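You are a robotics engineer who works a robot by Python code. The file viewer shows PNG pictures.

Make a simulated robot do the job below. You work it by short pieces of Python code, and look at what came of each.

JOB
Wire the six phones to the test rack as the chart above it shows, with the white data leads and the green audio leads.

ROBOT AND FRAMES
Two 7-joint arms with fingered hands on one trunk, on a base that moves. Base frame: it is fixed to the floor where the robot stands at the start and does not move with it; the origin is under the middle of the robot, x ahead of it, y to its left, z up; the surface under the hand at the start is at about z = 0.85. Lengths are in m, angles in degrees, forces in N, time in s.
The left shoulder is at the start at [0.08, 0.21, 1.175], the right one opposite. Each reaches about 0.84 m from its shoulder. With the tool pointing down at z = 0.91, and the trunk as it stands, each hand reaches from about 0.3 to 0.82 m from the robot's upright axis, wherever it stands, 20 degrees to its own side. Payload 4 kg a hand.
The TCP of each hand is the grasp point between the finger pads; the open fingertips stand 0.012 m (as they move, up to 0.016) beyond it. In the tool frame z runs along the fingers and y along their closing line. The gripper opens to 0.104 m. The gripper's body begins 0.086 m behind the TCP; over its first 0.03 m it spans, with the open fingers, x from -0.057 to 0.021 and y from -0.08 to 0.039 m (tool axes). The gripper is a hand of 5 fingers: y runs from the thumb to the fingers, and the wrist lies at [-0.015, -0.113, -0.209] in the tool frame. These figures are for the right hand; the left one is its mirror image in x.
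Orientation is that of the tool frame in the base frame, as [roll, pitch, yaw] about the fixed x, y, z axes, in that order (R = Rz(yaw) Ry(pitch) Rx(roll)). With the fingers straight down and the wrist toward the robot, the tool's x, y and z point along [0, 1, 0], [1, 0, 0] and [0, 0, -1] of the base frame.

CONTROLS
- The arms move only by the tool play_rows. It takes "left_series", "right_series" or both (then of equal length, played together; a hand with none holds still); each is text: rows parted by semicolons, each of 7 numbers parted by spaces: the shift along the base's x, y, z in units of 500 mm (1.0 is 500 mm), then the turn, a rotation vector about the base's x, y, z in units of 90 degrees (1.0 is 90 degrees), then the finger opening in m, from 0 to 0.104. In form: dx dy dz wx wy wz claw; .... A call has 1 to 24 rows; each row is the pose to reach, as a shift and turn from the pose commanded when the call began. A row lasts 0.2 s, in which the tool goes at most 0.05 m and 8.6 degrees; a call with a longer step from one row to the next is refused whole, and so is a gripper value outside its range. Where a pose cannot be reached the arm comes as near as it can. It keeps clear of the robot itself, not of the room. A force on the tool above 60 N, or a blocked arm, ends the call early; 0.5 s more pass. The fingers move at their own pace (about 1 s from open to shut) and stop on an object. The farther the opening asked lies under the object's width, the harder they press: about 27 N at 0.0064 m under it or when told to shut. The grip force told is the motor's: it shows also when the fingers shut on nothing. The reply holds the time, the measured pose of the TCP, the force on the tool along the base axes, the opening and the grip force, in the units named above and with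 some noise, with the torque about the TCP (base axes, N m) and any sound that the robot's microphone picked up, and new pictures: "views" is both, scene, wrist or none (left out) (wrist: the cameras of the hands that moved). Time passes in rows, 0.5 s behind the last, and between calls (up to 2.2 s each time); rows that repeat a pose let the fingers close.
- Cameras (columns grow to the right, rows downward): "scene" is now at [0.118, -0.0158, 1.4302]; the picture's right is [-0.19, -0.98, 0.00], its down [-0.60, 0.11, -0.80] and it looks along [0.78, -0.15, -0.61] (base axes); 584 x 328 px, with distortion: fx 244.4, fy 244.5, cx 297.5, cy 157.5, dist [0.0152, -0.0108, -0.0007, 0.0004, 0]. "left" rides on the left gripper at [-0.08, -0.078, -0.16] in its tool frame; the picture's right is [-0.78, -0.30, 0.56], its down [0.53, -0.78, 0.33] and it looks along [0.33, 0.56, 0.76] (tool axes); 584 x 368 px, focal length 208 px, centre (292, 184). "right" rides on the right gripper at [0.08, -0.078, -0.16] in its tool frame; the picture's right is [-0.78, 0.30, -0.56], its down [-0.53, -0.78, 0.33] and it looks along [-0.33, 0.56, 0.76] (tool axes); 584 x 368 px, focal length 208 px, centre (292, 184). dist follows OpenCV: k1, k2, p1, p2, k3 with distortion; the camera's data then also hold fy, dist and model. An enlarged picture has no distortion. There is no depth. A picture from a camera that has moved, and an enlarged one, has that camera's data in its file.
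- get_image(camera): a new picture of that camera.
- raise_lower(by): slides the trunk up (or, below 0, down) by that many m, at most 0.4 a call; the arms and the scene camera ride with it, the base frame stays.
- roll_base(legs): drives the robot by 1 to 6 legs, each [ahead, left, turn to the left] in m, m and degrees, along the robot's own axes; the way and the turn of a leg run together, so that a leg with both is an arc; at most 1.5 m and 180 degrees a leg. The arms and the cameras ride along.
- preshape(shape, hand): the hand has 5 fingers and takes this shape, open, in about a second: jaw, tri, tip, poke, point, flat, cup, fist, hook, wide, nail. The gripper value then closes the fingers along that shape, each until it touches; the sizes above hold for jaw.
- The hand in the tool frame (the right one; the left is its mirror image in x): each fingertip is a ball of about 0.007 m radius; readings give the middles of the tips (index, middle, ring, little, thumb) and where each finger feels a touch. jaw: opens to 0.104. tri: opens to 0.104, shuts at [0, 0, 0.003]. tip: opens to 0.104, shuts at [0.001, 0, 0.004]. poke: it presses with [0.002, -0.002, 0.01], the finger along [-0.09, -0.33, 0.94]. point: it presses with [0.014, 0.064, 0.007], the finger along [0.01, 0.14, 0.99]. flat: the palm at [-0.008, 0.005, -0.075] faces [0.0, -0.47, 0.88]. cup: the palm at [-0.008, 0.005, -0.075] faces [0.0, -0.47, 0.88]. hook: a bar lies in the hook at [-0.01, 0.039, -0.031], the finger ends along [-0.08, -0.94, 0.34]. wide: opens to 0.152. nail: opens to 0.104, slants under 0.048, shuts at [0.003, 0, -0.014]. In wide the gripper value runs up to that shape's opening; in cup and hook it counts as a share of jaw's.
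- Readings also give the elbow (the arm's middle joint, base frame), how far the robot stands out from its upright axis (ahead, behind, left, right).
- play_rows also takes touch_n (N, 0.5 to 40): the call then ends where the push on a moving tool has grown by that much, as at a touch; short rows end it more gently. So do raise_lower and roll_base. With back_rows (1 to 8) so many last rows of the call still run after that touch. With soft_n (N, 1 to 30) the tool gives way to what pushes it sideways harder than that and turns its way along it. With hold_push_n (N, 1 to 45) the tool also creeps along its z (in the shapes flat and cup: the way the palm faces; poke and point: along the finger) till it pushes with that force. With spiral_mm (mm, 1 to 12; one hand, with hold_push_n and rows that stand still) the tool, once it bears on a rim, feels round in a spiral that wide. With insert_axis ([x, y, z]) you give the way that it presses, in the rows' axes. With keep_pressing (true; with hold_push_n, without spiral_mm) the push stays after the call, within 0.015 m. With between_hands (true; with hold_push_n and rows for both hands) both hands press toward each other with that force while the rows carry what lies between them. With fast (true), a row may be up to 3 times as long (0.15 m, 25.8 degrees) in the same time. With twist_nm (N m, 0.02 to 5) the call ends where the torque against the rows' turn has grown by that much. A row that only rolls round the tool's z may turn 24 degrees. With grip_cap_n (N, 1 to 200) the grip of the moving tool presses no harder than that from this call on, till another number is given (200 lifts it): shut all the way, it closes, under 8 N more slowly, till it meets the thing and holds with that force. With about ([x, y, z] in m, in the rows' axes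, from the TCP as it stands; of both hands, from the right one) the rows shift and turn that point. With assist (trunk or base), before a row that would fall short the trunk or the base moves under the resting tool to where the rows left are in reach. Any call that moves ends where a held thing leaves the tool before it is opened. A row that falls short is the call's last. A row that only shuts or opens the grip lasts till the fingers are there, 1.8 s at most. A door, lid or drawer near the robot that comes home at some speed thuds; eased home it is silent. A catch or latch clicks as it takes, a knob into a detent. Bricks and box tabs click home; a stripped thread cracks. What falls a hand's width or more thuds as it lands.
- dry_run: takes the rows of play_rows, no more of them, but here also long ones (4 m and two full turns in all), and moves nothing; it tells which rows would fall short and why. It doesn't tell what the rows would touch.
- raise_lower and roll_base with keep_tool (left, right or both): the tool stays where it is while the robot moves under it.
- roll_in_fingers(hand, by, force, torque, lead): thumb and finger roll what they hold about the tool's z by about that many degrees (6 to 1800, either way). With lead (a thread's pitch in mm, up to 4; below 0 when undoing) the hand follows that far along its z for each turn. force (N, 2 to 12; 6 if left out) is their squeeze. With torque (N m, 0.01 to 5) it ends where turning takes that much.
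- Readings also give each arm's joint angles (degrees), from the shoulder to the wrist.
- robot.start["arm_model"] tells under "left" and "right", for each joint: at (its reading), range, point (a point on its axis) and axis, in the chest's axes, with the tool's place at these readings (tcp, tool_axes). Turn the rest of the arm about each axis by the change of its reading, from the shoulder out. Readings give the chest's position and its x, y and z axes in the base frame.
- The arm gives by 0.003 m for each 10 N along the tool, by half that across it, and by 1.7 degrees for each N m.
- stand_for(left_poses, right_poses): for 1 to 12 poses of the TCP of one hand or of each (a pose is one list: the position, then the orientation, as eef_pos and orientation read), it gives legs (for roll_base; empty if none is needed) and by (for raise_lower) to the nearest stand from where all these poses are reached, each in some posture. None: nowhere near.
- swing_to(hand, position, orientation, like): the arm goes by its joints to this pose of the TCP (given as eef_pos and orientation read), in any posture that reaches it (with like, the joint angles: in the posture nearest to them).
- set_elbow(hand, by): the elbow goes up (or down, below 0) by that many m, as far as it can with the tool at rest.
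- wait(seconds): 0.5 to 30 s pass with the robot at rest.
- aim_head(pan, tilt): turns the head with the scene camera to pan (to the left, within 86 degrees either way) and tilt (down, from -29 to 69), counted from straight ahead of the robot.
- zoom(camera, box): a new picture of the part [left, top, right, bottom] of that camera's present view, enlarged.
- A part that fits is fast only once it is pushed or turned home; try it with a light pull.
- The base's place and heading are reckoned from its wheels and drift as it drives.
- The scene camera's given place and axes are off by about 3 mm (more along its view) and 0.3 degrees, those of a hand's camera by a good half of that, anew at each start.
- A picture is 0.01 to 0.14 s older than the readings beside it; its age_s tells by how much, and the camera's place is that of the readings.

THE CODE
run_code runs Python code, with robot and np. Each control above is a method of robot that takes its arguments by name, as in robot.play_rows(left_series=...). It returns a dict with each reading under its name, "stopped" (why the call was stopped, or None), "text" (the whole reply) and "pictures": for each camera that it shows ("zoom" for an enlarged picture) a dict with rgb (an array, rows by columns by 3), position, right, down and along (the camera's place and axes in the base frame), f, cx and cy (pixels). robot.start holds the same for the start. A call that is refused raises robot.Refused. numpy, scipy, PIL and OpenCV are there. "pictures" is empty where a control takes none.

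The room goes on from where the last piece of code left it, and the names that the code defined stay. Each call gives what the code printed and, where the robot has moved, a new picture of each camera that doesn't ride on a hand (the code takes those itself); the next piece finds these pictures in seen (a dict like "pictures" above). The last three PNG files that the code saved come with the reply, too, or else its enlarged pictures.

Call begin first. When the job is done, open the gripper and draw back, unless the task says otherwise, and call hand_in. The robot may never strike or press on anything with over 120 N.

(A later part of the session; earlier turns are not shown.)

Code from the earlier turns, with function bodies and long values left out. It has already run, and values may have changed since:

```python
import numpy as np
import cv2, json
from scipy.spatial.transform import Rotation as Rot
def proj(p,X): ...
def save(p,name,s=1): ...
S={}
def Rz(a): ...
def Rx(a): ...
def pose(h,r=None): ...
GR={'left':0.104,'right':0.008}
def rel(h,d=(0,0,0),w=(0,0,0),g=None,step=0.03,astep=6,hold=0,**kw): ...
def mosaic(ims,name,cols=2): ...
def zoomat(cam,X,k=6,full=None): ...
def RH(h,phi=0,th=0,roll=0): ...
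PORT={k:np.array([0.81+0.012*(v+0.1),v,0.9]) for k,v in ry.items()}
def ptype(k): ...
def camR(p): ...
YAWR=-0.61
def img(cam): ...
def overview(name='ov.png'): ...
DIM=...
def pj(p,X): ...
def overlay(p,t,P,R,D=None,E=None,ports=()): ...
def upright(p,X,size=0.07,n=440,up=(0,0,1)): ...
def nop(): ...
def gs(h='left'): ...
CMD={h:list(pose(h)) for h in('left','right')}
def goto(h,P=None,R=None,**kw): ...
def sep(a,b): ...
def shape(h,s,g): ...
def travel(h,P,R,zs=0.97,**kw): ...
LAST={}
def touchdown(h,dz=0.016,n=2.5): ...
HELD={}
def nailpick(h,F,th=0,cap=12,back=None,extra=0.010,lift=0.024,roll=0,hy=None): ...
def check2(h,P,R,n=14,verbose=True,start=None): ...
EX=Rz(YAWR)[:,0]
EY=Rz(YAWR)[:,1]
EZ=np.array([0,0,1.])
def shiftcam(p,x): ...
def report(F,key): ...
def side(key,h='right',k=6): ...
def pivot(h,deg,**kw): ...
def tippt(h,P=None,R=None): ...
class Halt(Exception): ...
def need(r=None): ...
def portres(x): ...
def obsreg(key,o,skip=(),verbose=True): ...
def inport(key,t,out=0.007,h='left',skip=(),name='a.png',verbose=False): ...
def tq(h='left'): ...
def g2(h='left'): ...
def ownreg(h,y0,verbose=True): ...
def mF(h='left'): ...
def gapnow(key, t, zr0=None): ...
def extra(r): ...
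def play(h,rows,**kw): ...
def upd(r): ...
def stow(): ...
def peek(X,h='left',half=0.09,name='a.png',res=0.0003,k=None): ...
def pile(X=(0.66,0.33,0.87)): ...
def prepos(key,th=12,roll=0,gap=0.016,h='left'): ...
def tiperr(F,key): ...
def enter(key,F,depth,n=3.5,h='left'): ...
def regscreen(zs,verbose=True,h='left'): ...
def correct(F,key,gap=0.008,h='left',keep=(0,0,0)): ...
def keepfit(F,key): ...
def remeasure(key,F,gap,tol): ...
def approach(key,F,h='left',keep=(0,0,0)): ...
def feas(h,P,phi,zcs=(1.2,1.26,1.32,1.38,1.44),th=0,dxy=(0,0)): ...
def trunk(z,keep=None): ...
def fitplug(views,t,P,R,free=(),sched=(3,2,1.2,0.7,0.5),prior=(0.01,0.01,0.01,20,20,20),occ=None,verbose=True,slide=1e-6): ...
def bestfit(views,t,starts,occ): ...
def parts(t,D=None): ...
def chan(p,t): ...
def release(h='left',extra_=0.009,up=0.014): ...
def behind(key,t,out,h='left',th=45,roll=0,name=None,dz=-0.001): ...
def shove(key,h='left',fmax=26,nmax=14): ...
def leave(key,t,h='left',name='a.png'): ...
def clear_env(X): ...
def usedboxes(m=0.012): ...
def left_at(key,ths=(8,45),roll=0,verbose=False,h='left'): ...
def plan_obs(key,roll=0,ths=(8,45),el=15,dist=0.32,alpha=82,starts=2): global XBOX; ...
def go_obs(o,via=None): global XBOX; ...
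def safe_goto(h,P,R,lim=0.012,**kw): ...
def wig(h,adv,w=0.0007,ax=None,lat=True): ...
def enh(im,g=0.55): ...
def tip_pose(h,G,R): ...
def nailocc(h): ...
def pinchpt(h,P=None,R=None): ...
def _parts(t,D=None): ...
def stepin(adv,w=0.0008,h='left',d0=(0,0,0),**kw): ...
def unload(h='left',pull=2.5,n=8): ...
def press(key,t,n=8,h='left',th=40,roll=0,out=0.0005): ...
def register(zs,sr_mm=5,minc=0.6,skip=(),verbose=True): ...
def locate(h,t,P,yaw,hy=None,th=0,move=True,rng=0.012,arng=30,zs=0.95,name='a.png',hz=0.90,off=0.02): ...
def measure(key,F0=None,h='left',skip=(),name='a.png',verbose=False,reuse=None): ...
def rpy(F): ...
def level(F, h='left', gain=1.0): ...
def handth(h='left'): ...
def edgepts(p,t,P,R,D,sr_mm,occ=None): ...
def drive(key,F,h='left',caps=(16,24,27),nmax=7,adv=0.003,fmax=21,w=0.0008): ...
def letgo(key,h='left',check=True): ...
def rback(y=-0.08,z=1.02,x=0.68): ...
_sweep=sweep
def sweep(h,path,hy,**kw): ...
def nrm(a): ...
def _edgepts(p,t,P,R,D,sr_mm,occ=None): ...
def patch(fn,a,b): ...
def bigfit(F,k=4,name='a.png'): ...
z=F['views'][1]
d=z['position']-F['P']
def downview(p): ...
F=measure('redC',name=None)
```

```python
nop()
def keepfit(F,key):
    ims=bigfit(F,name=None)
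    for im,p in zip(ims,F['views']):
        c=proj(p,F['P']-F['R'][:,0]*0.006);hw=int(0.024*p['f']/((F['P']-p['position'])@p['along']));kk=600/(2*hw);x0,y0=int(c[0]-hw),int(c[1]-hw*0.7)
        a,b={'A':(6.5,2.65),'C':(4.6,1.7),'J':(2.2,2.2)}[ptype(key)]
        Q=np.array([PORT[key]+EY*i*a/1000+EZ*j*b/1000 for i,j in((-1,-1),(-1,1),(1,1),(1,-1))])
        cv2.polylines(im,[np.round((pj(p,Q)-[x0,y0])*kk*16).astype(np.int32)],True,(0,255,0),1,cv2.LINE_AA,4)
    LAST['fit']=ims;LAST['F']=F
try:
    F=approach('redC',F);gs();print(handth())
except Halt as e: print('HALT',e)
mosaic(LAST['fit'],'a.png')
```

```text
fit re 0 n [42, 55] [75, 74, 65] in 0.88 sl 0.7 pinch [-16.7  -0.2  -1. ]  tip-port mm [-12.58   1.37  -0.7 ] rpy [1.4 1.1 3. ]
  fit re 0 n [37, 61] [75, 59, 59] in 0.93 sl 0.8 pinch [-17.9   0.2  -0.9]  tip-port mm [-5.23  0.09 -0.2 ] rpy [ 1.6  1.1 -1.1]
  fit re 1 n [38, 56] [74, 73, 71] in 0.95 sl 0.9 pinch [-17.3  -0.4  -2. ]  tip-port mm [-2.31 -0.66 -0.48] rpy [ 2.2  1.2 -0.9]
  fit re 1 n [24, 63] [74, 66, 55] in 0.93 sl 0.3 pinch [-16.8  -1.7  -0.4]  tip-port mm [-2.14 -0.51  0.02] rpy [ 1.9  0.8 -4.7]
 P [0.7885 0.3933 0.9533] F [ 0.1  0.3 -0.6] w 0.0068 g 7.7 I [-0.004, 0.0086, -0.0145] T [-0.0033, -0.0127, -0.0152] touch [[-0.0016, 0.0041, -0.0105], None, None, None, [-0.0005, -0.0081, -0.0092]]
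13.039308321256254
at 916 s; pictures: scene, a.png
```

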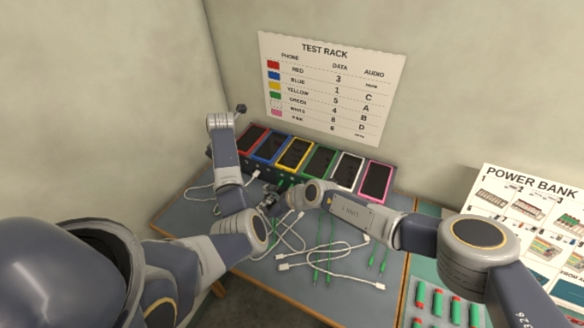

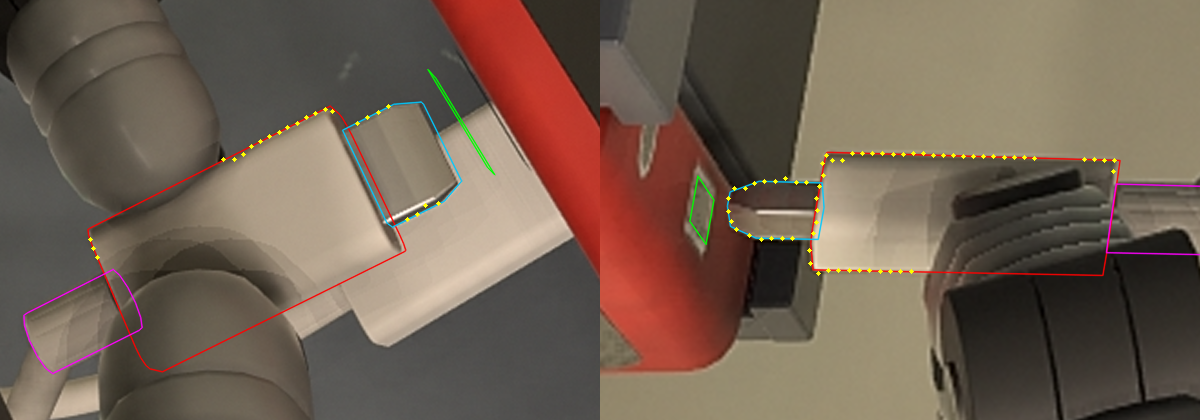

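```python
nop()
r=enter('redC',F,0.005,n=3);g2()
ims=[side('redC')]
r=stepin(0.002,w=0.0005,grip_cap_n=14);ims.append(side('redC'))
mosaic(ims,'a.png')
```

```text
push stopped in row 7 (left hand): the force on the tool changed  [] P [0.7941 0.3944 0.9516] F [-2.5 -1.   0.3] w 0.0068 g 8.1 I [-0.004, 0.0086, -0.0145] T [-0.0025, -0.014, -0.0145] touch [[-0.002, 0.0039, -0.0112], None, None, None, [-0.0009, -0.0072, -0.0095]]
 P [0.7941 0.3944 0.9516] F [-2.5 -1.   0.3] T [ 0.03 -0.01  0.  ] w 0.0068 g 8.1 tI [-0.002, 0.0039, -0.0112] tT [-0.0009, -0.0072, -0.0095] 
  F [-4.2  0.1 -0.1] g 14.5 T [-0.0025, -0.014, -0.0145]
at 920 s; pictures: scene, a.png
```

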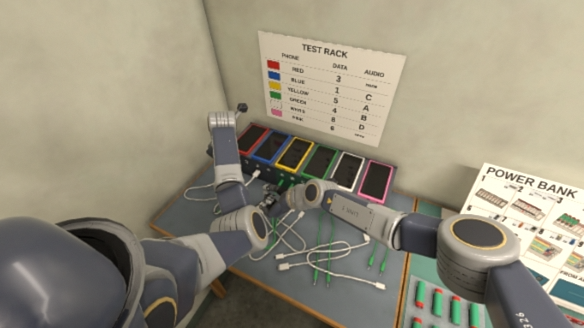

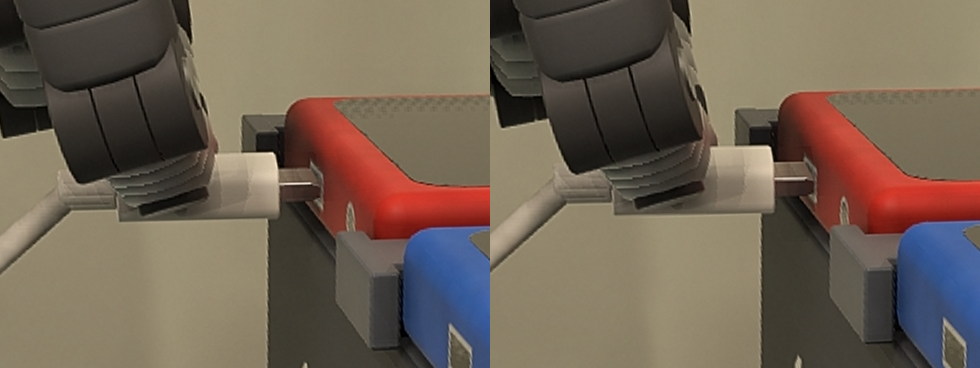

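```python
nop()
ims=[]
for i in range(3):
    r=stepin(0.0025,w=0.0006,grip_cap_n=[20,24,24][i]);ims.append(side('redC'))
    if r.get('heard') or r['stopped']: break
gs();ims.append(zoomat('left',pinchpt('left'),5));mosaic(ims,'a.png')
```

```text
F [-7.5 -0.1 -0.7] g 20.2 T [-0.0017, -0.0118, -0.015]  
  F [-11.6  -1.   -0.7] g 23.6 T [-0.0017, -0.0118, -0.015]  
  F [-14.7  -0.6  -0.2] g 23.9 T [-0.0017, -0.0118, -0.015]  
 P [0.7969 0.395  0.9512] F [-14.7  -0.6  -0.2] w 0.0032 g 23.9 I [-0.0039, 0.0083, -0.0145] T [-0.0017, -0.0118, -0.015] touch [[-0.0018, 0.0033, -0.0107], None, None, None, [-0.0026, -0.008, -0.0086]]
at 924 s; pictures: scene, a.png
```

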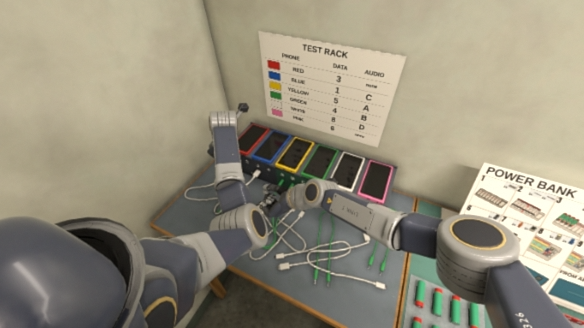

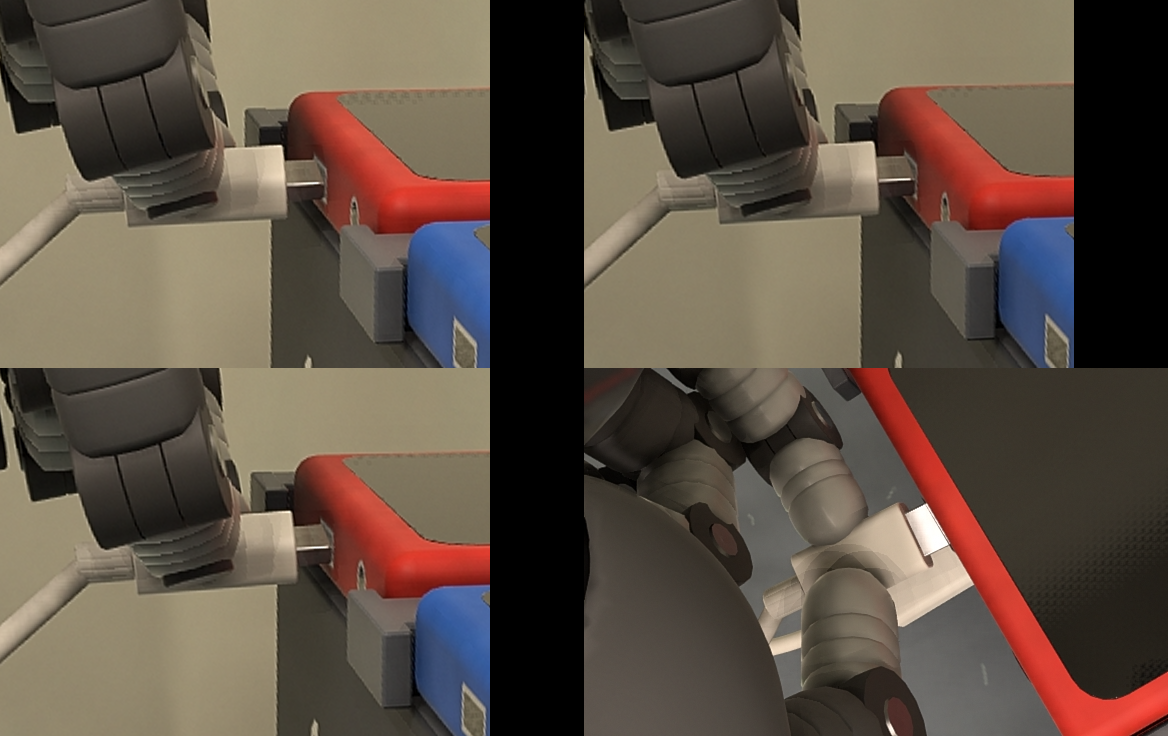

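```python
nop()
r=stepin(-0.005,w=0.0)
LAST['inside']=True
F=measure('redC',F,name=None,reuse=False);LAST['inside']=False
mosaic(LAST['fit'],'a.png')
```

```text
F [-6.6  0.5 -0.7] g 23.5 T [-0.0013, -0.0112, -0.0153]  
  fit re 0 n [23, 50] [54, 51, 43] in 0.86 sl -0.8 pinch [-19.8  -0.1  -0.6]  tip-port mm [ 6.59  1.29 -0.11] rpy [ 9.4 -1.6  3.5]
at 926 s; pictures: scene, a.png
```

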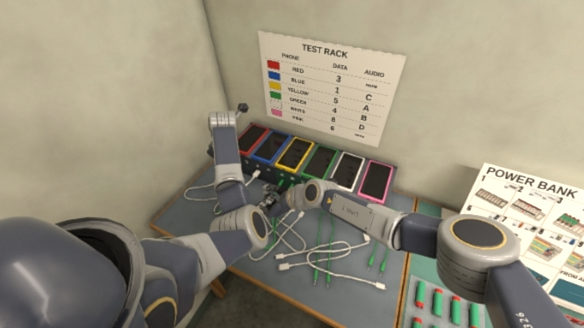

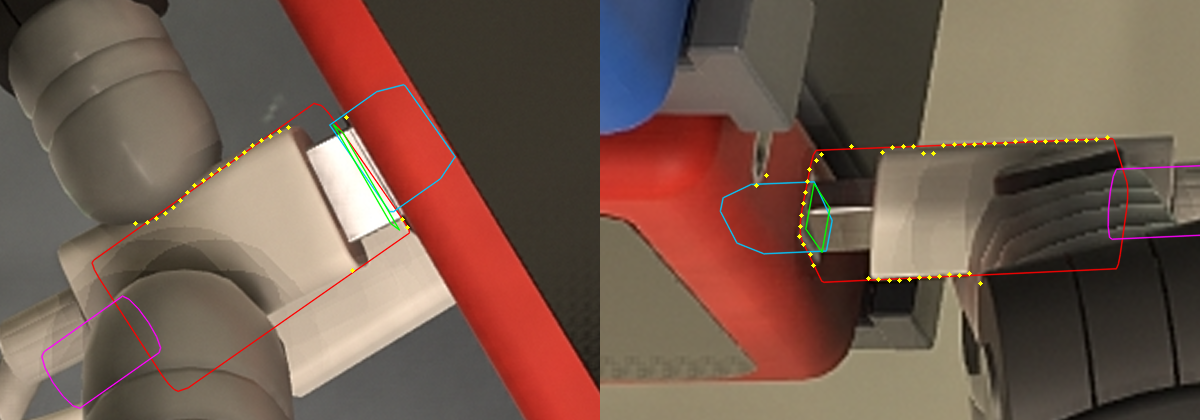

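```python
nop()
def measin(key,h='left',depths=None,own=True,rolls=(0,10)):
    t=HELD[h]['t'];o='right' if h=='left' else 'left';D=DIM[t]
    zr=obsreg(key,o,(key,),False);fl,xl=ownreg(h,PORT[key][1],False)
    zl=shiftcam(zoomat(h,PORT[key]-EX*0.015,6,fl),xl);Pm,Rm=pose(h);dR=camR(zl)@camR(fl).T;tr=lambda c:zl['position']+dR@(c-fl['position'])
    occ=[(tr(c),r) for c,r in nailocc(h)]
    # the rack hides things from a camera that is above it
    if zl['position'][0]>0.80: occ+=[(np.array([PORT[key][0]+0.0055,y,0.9655]),0.006) for y in PORT[key][1]+np.arange(-0.06,0.03,0.004)]+[(np.array([PORT[key][0]+0.013,y,0.9625]),0.008) for y in PORT[key][1]+np.arange(-0.06,0.03,0.005)]
    depths=depths or np.array([0.25,0.5,0.75,0.98])*D['ls'];Fs=[];LAST['inside']=True
    try:
        for d in depths:
            for r in(rolls if t!='J' else (0,)):
                D0=D['ls'];R=Rz(YAWR)@Rx(r)
                try:
                    DIM[t]['ls']=0.0015
                    F=fitplug([zl,zr],t,PORT[key]+EX*(d-D0),R,prior=(.002,.0007,.0007,10,5,4),occ=occ,verbose=False,sched=(2,1.3,0.8,0.5),slide=0.001)
                finally: DIM[t]['ls']=D0
                F['D']['ls']=D0;Fs.append(F)
    finally: LAST['inside']=False
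    Fs.sort(key=lambda F:-F['score']);F=Fs[0];F['views']=[shiftcam(zl,np.r_[-EX*F['sl'],0,0,0]),zr];F['G']=tr(pinchpt(h,Pm,Rm))-EX*F['sl']
    Rc=camR(zl);F['cP']=Rc.T@(F['P']-F['views'][0]['position']);F['cR']=Rc.T@F['R']
    print(f"  in n {[len(e) for e in F['E']]} {[int(f['score']) for f in Fs[:3]]} sl {F['sl']*1000:.1f} pinch {(F['R'].T@(F['G']-F['P'])*1000).round(1)}",end='');report(F,key);keepfit(F,key)
    return F
F=measin('redC');mosaic(LAST['fit'],'a.png')
```

```text
in n [17, 54] [54, 54, 53] sl 0.5 pinch [-15.9  -1.7   0.1]  tip-port mm [ 2.32 -0.36  0.13] rpy [ 9.2 -3.6 -4.5]
at 926 s; pictures: a.png
```

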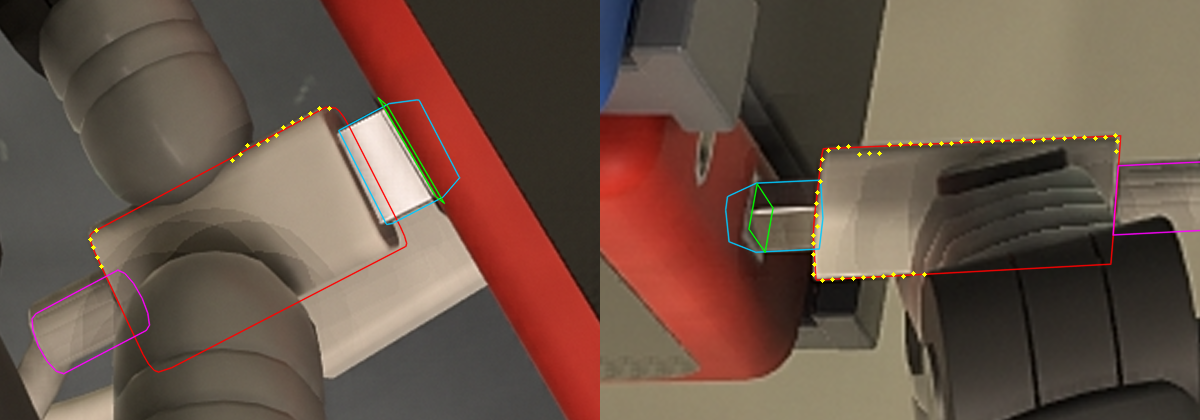

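```python
nop()
def twist(deg,d=(0,0,0),h='left'):
    P0,R0=CMD[h];G=pinchpt(h);rows=[];n=int(np.ceil(abs(deg)/3)) or 1;d=np.array(d)
    for i in range(n):
        w=EX*np.radians(deg)*(i+1)/n;rows.append((G+Rot.from_rotvec(w).apply(P0-G)-P0+d*(i+1)/n,w,GR[h]))
    r=play(h,rows+[rows[-1]]*2)
    if not r['stopped']: CMD[h]=[P0+rows[-1][0],Rot.from_rotvec(rows[-1][1]).as_matrix()@R0]
    print('  twist F',mF(h).round(1),r.get('heard') or '');return r
r=twist(-9,level(F,gain=0.6));F=measin('redC');ims=list(LAST['fit'])
if abs(rpy(F)[0])<6:
    for i in range(2):
        r=stepin(0.0025,w=0.0007)
        if r.get('heard'): break
    F=measin('redC');ims+=LAST['fit']
mosaic(ims,'a.png')
```

```text
twist F [-5.6  1.  -1.9] 
  in n [28, 50] [58, 57, 57] sl -0.5 pinch [-14.5   0.1  -1.7]  tip-port mm [ 2.38 -0.86  1.73] rpy [ 3.7 -3.9 -2.4]
  F [-9.2 -0.3 -1.7] g 23.8 T [-0.0013, -0.0112, -0.0153]  
  F [-11.7  -0.8  -0.5] g 24.2 T [-0.0036, -0.0115, -0.014]  
  in n [26, 46] [54, 53, 53] sl -0.6 pinch [-13.5  -0.7  -0.6]  tip-port mm [ 4.73 -0.72  0.23] rpy [ 3.4 -3.2 -2.7]
at 930 s; pictures: scene, a.png
```

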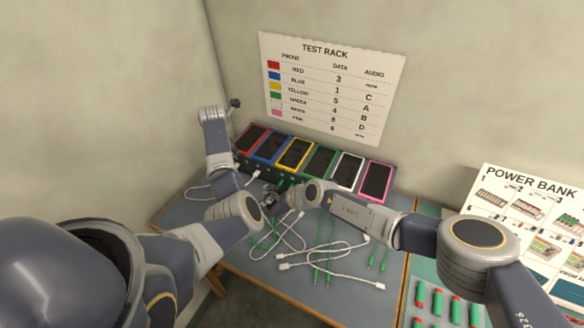

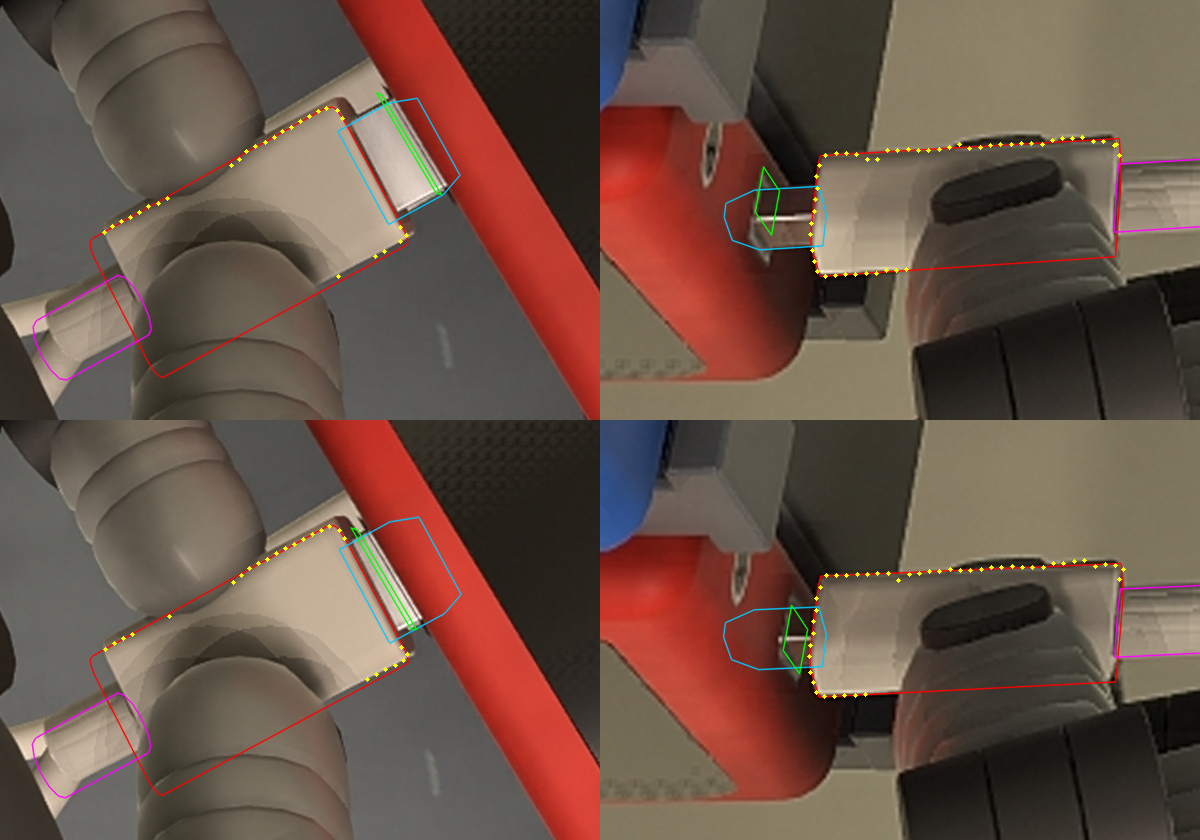

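```python
nop()
for i in range(3):
    r=stepin(0.002,w=0.0007)
    if r.get('heard'): break
F=measin('redC');mosaic(LAST['fit']+[side('redC')],'a.png')
```

```text
>> ['heard: snap']
  F [-12.4  -1.   -1.6] g 23.7 T [-0.0036, -0.0115, -0.014] snap 
  in n [25, 29] [45, 43, 41] sl 0.9 pinch [-15.9   0.7  -3.4]  tip-port mm [ 6.61 -0.65  0.35] rpy [ 3.9 -2.  -1.8]
at 931 s; pictures: scene, a.png
```

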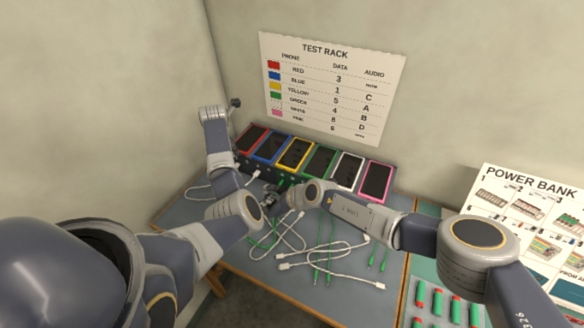

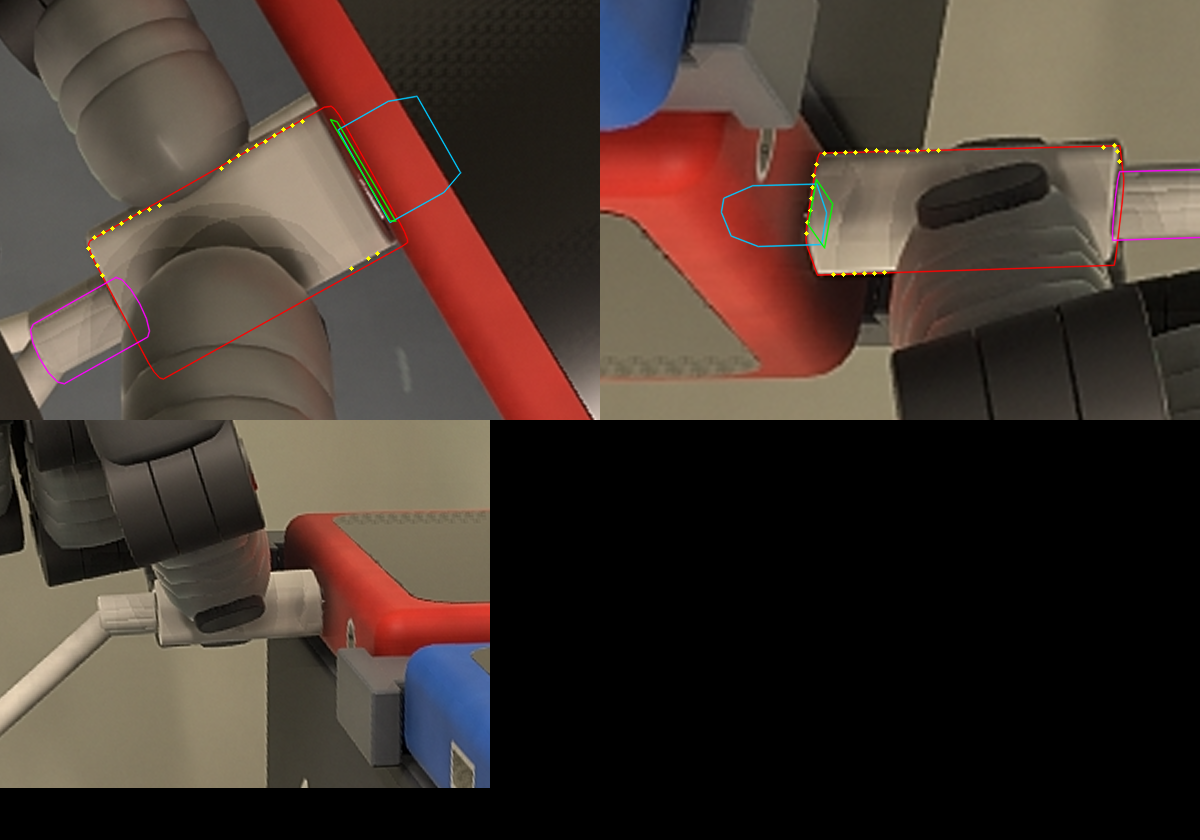

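```python
nop()
Fp=letgo('redC');ims=[overlay(p,'C',Fp['P'],Fp['R'],Fp['D'],e) for p,e in zip(Fp['views'],Fp['E'])]
rback(-0.12,1.03)
rel('left',(-0.02,0,0.02));stow();zs=overview();mosaic(ims,'a.png')
```

```text
reg [ 1.5 -0.1  0.3  0.1  1.   0.8] 4:0.05 yellowC:0.10 yellowJ:0.07
  inport redC: face-port mm [0.52 0.   0.28] rpy [-0.4 -3.7 -1. ] n [65, 70] [115, 115, 115] off [-1.  -3.5 -1.3]
at 947 s; pictures: scene, ov.png, a.png
```

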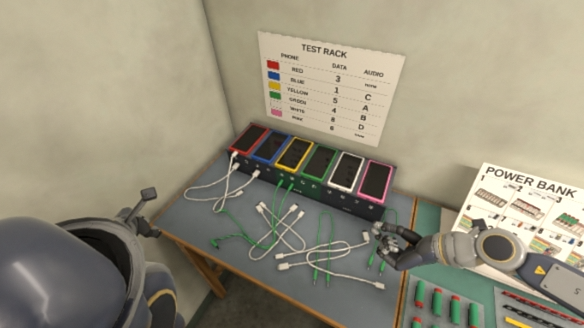

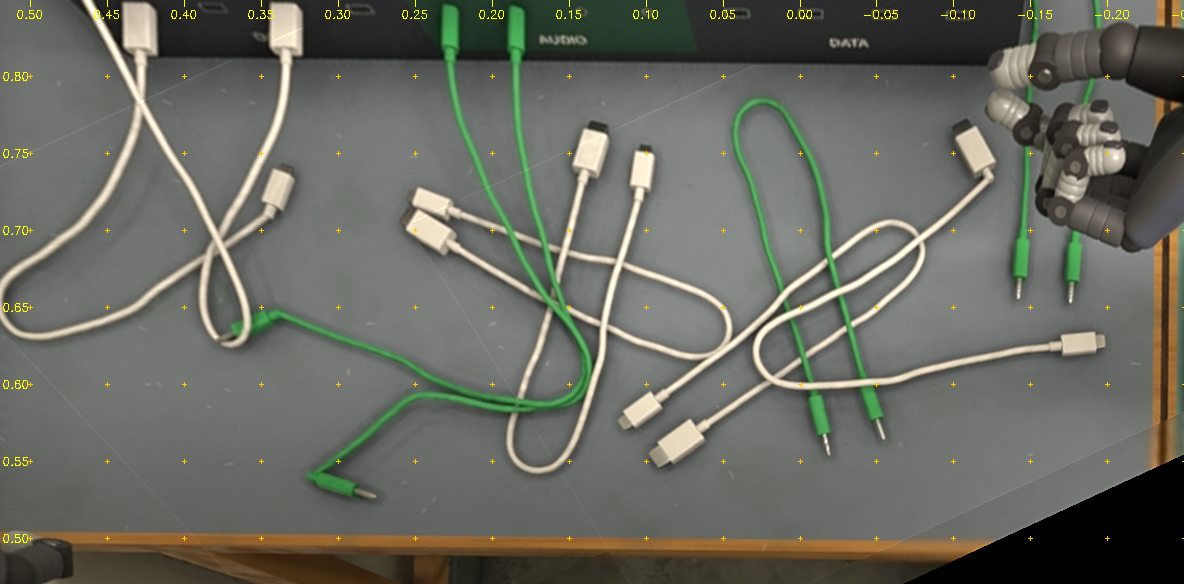

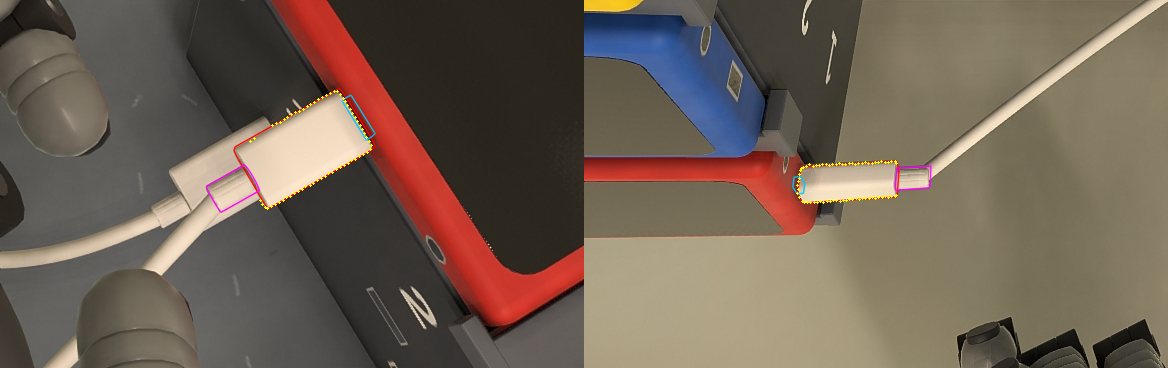

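```python
nop()
safe_goto('left',[0.60,0.30,0.99],RH('left',-25,5))
rel('left',g=0.01,grip_cap_n=4);shape('left','tip',0.002)
safe_goto('left',[0.665,0.235,0.93],RH('left',-25,0))
im=peek([0.68,0.22],half=0.08)
```

```text
at 956 s; pictures: scene, a.png
```

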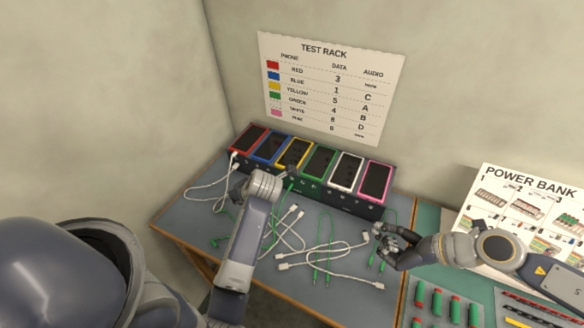

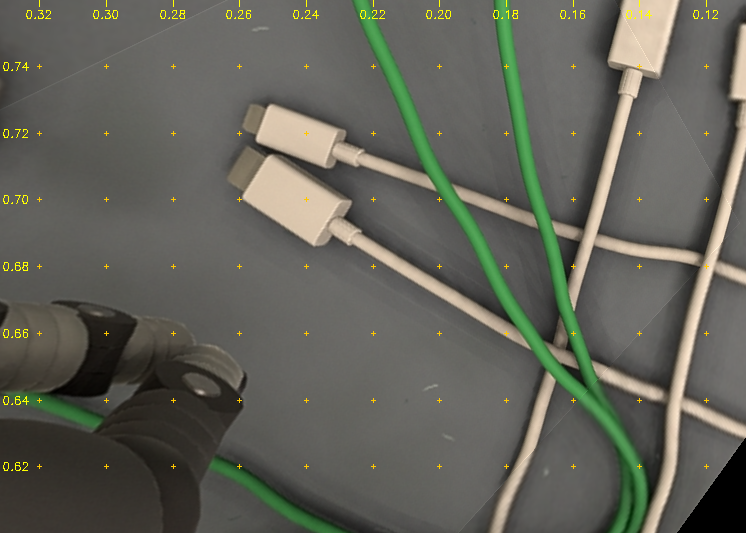

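```python
nop()
try:
    _sweep('left',[(0.6975,0.217),(0.672,0.226),(0.650,0.236)],-30)
    rel('left',(-0.01,0.0,0.025))
    im=peek([0.68,0.23],half=0.08)
except Halt as e: print('HALT',e)
```

```text
touch z 0.8624
 P [0.6501 0.2353 0.8624] F [ 0.3 -0.9  3. ] w 0.0 g 4.2 I [-0.0038, 0.0012, 0.0025] T [0.0005, -0.0095, 0.0039] touch [None, None, None, None, None]
at 972 s; pictures: scene, a.png
```

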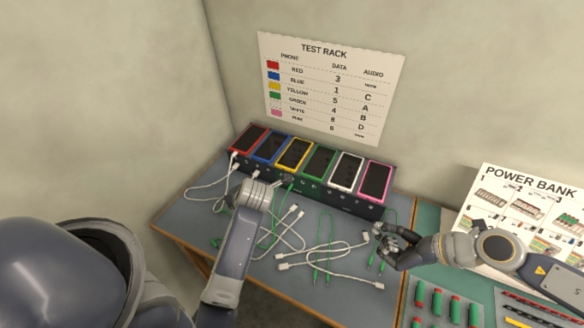

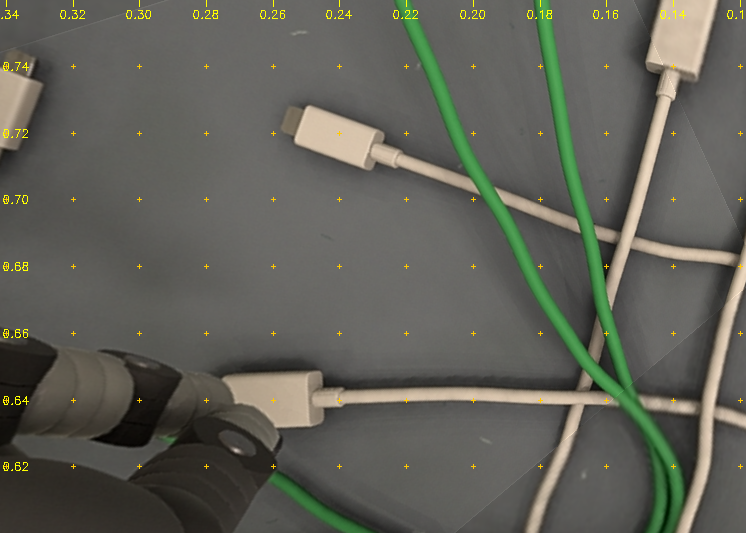

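```python
nop()
safe_goto('left',[0.62,0.33,0.94],RH('left',-25,0))
im0=peek([0.63,0.31],half=0.07,name=None)
save(im0,'a.png')
```

```text
at 973 s; pictures: scene, a.png
```

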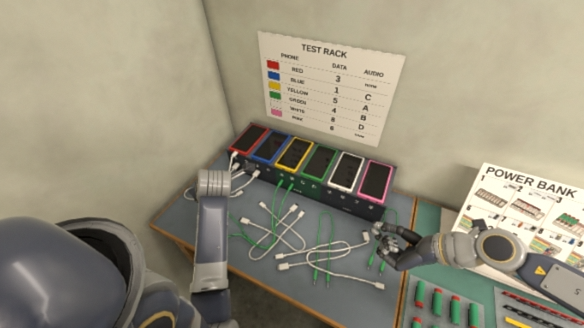

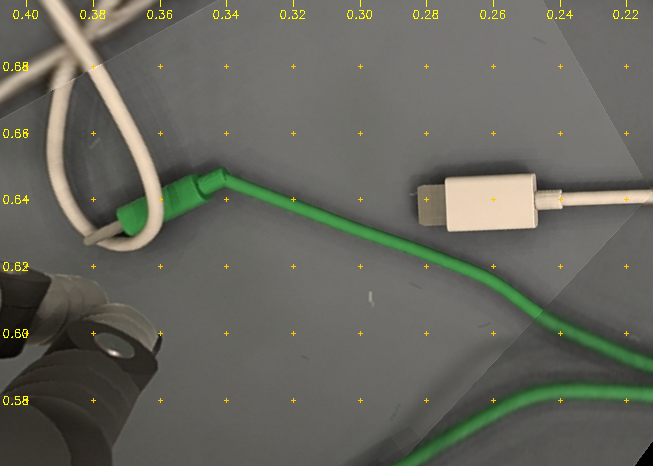

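```python
nop()
try:
    _sweep('left',[(0.655,0.314),(0.62,0.308),(0.585,0.302)],-20)
    shape('left','nail',0.026)
    travel('left',[0.64,0.285,0.915],RH('left',-90,0),zs=0.93)
    im=peek([0.62,0.28],half=0.08)
except Halt as e: print('HALT',e)
```

```text
touch z 0.8631
 P [0.5832 0.302  0.8616] F [-0.3 -0.2  1.4] w 0.0 g 4.1 I [-0.0032, 0.002, 0.004] T [0.0008, -0.0082, 0.0035] touch [None, None, None, None, None]
at 989 s; pictures: scene, a.png
```

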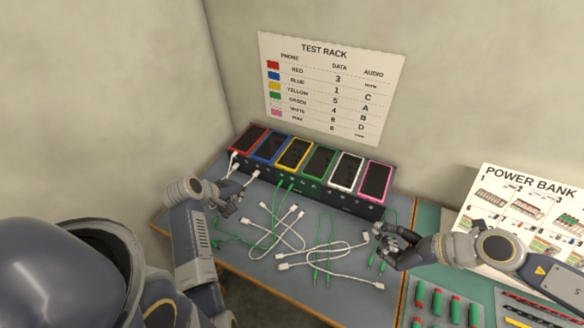

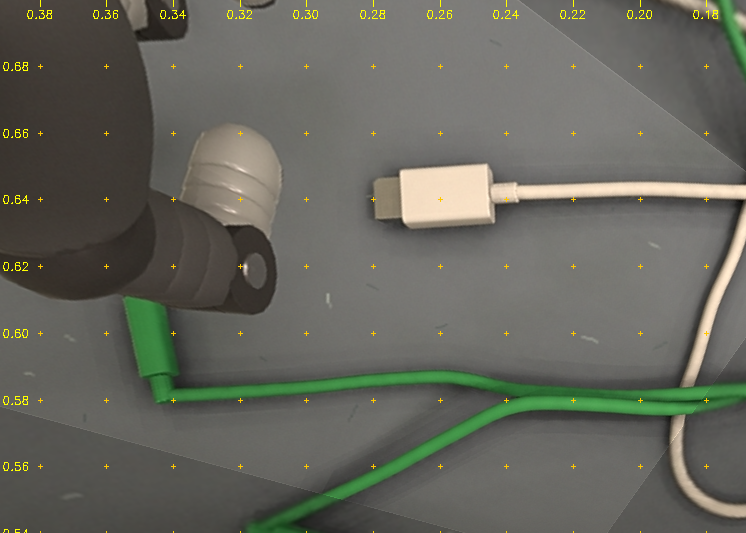

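```python
nop()
def putdown(h='left',up=0.04):
    t=HELD[h]['t'];P=CMD[h][0]
    if P[2]>0.856: goto(h,np.r_[P[:2],0.854],step=0.01)
    z=touchdown(h,dz=0.014,n=1.5);print('down z',z)
    rel(h,g=DIM[t]['w']+0.011,hold=1);HELD.pop(h);rel(h,(0,0,0.012),step=0.006);rel(h,(0,0,up-0.012),step=0.02)
try:
    F=locate('left','A',[0.641,0.272],93,move=False)
    ims=list(LAST['loc'])
    ok=nailpick('left',F,cap=7,back=0.011,hy=F['yaw']-180,lift=0.014);ims+=LAST['pk']
    if ok:
        safe_goto('left',[0.662,0.258,CMD['left'][0][2]],RH('left',-175,0),astep=6,lim=-0.01);gs()
        ims.append(zoomat('left',pinchpt('left'),3)['rgb'])
        putdown()
        ims.append(peek([0.66,0.25],half=0.055,name=None))
except Halt as e: print('HALT',e)
mosaic(ims,'a.png')
```

```text
loc [0.6402 0.2706 0.8537] 93.8 [103, 103, 66, 54, 103] [ 2.4 -0.2 93.8]
 P [0.64   0.261  0.8432] F [0.5 1.1 0.8] w 0.0256 g 0.1 I [-0.0018, 0.0197, -0.0138] T [-0.0016, -0.0215, -0.0149] touch [[-0.006, 0.0161, -0.0066], None, None, None, None]
 P [0.6406 0.2617 0.8425] F [1.  0.3 2.9] w 0.0125 g 5.2 I [-0.0032, 0.0122, -0.0139] T [-0.0031, -0.0149, -0.0147] touch [[-0.0044, 0.0103, -0.0101], None, None, None, [-0.0035, -0.0088, -0.0138]]
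 P [0.6384 0.2608 0.8568] F [-0.1 -1.1  0.3] w 0.0107 g 4.4 I [-0.0042, 0.0116, -0.0126] T [-0.0028, -0.0134, -0.0141] touch [[-0.0036, 0.0069, -0.0128], None, None, None, [-0.0018, -0.0088, -0.0132]]
 P [0.6385 0.2602 0.8572] F [-0.2  0.2 -0.1] w 0.0107 g 6.6 I [-0.0036, 0.012, -0.0146] T [-0.0028, -0.0134, -0.0141] touch [[-0.0032, 0.0069, -0.0128], None, None, None, [-0.0034, -0.009, -0.0129]]
 P [0.6607 0.2574 0.8556] F [-0.3 -0.1  0.1] w 0.0102 g 7.2 I [-0.0036, 0.0108, -0.0142] T [-0.0035, -0.0144, -0.0154] touch [[-0.0025, 0.0059, -0.0118], None, None, None, [-0.0009, -0.0082, -0.009]]
down z 0.8452
at 1007 s; pictures: scene, a.png
```

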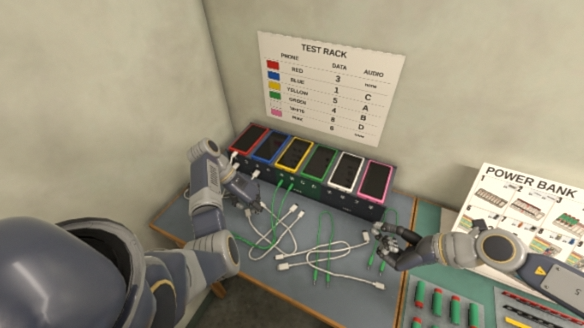

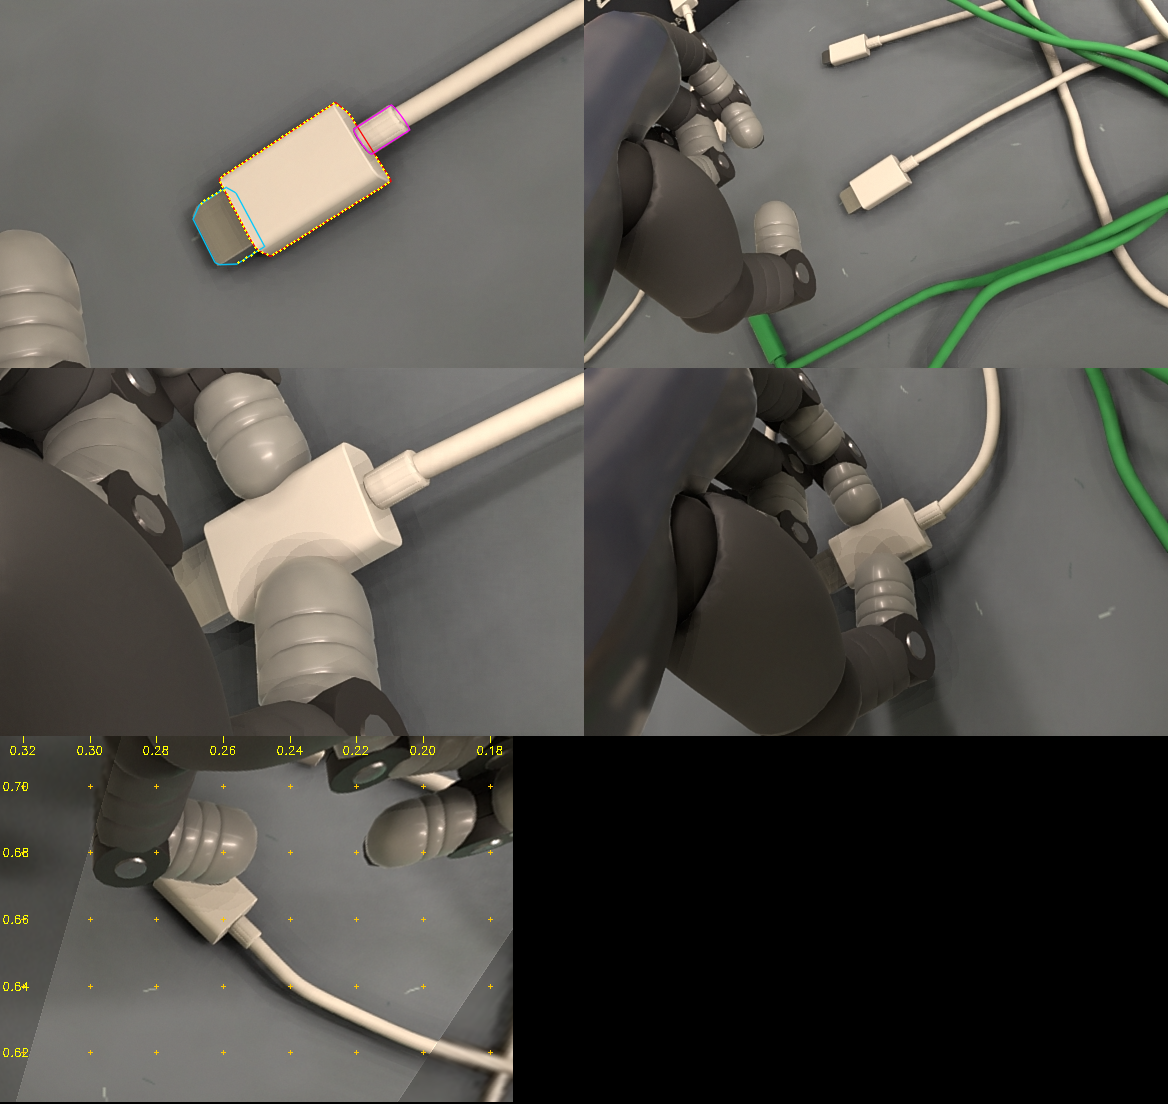

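```python
nop()
feas('left',[0.667,0.262,0.845],45)
try:
    safe_goto('left',[0.66,0.26,0.94],RH('left',-170,0));safe_goto('left',[0.655,0.26,0.94],RH('left',-80,0));safe_goto('left',[0.65,0.255,0.94],RH('left',5,0))
    F=locate('left','A',[0.68,0.277],45,hy=25,hz=0.91,off=0.015);print(S['left_joint angles'])
except Halt as e: print('HALT',e)
```

```text
left [0.667, 0.262, 0.845] 45 1.2: m18 c0.014 | 1.26: m10 c0.014 | 1.32: m12 c0.014 | 1.38: m20 c0.014 | 1.44: m14 c0.014
loc [0.6781 0.2793 0.8537] 43.0 [86, 62, 53, 45, 86] [ 0.9  1.7 43. ]
[5.0, 24.3, 4.4, 75.9, -39.5, -107.8, 96.6]
at 1017 s; pictures: scene, a.png
```

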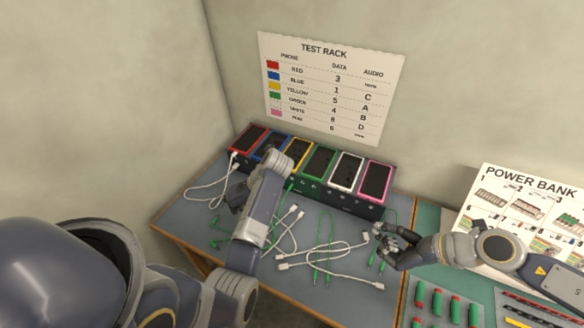

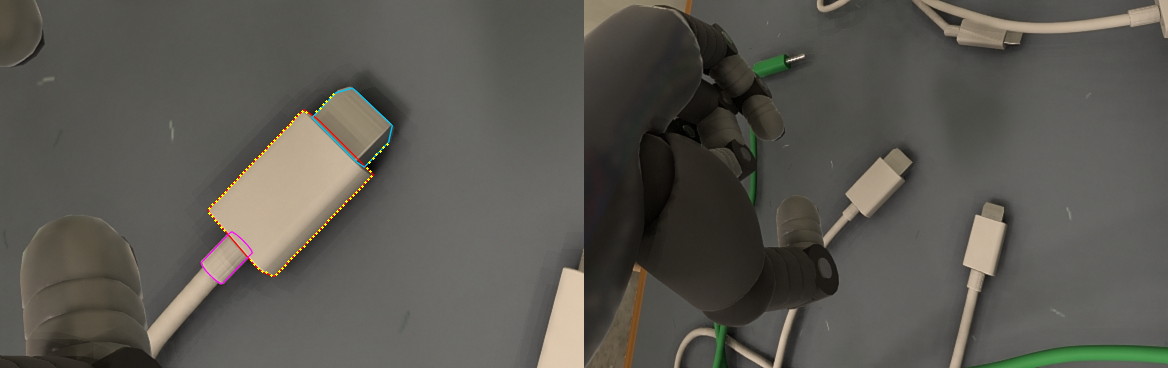

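```python
nop()
try:
    W,q=check2('left',[0.665,0.265,0.85],RH('left',36,0))
    ok=nailpick('left',F,cap=8,back=0.0205,hy=36);ims=list(LAST['pk'])
    if ok:
        rel('left',(0,0,0.03),step=0.01)
        safe_goto('left',[0.665,0.27,0.91],RH('left',-10,5),step=0.015);gs()
        o=plan_obs('4',ths=(12,40));go_obs(o)
        G=pinchpt('left');f=img('right');ims.append(upright(zoomat('right',G+[0,0,0.02],2.5,f),G+[0,0,0.02],0.09,500)['rgb'])
        ims.append(upright(zoomat('scene',G,6),G+[0,0,0.02],0.09,500)['rgb'])
except Halt as e: print('HALT',e)
mosaic(ims,'a.png')
```

```text
check2 left err 0.0000 marg 10 env -0.012 other 0.131 q [-26.  47.  80.  58. -86. -79. 100.]
 P [0.6614 0.2636 0.8439] F [-0.3  0.4  2.1] w 0.0256 g 0.1 I [-0.0018, 0.0197, -0.014] T [-0.0015, -0.021, -0.015] touch [[-0.0061, 0.0161, -0.0062], None, None, None, None]
 P [0.6588 0.2637 0.8429] F [-0.6  0.3  2.7] w 0.0137 g 4.8 I [-0.0029, 0.0132, -0.0139] T [-0.0015, -0.0157, -0.0151] touch [[-0.0058, 0.0116, -0.0122], None, None, None, [-0.0021, -0.0095, -0.0143]]
 P [0.6595 0.2636 0.8673] F [-0.   0.4 -0.1] w 0.0125 g 4.6 I [-0.0034, 0.0128, -0.0135] T [-0.0024, -0.0148, -0.0156] touch [[-0.0041, 0.0081, -0.0138], None, None, None, [-0.0024, -0.0089, -0.0143]]
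 P [0.6592 0.2638 0.8671] F [ 0.1 -0.4 -0.5] w 0.0109 g 7.8 I [-0.0027, 0.0114, -0.0136] T [-0.0026, -0.0139, -0.0149] touch [[-0.0037, 0.0069, -0.0139], None, None, None, [-0.0023, -0.0091, -0.0143]]
 P [0.6662 0.2704 0.9089] F [ 0.4 -0.5 -0.6] w 0.0107 g 8.3 I [-0.0027, 0.0114, -0.0136] T [-0.0026, -0.0139, -0.0149] touch [[-0.0039, 0.007, -0.0134], None, None, None, [-0.0032, -0.0086, -0.0137]]
cost 0.5 a 81 e 17 D 0.35 uv [127. 234.] cl 0.035 sl 0.064 m 42 cam [ 0.749 -0.062  1.001] P [0.661 0.093 0.921] q [   1.   62. -105.   58.  -61.   34.  -46.]
at 1031 s; pictures: scene, a.png
```

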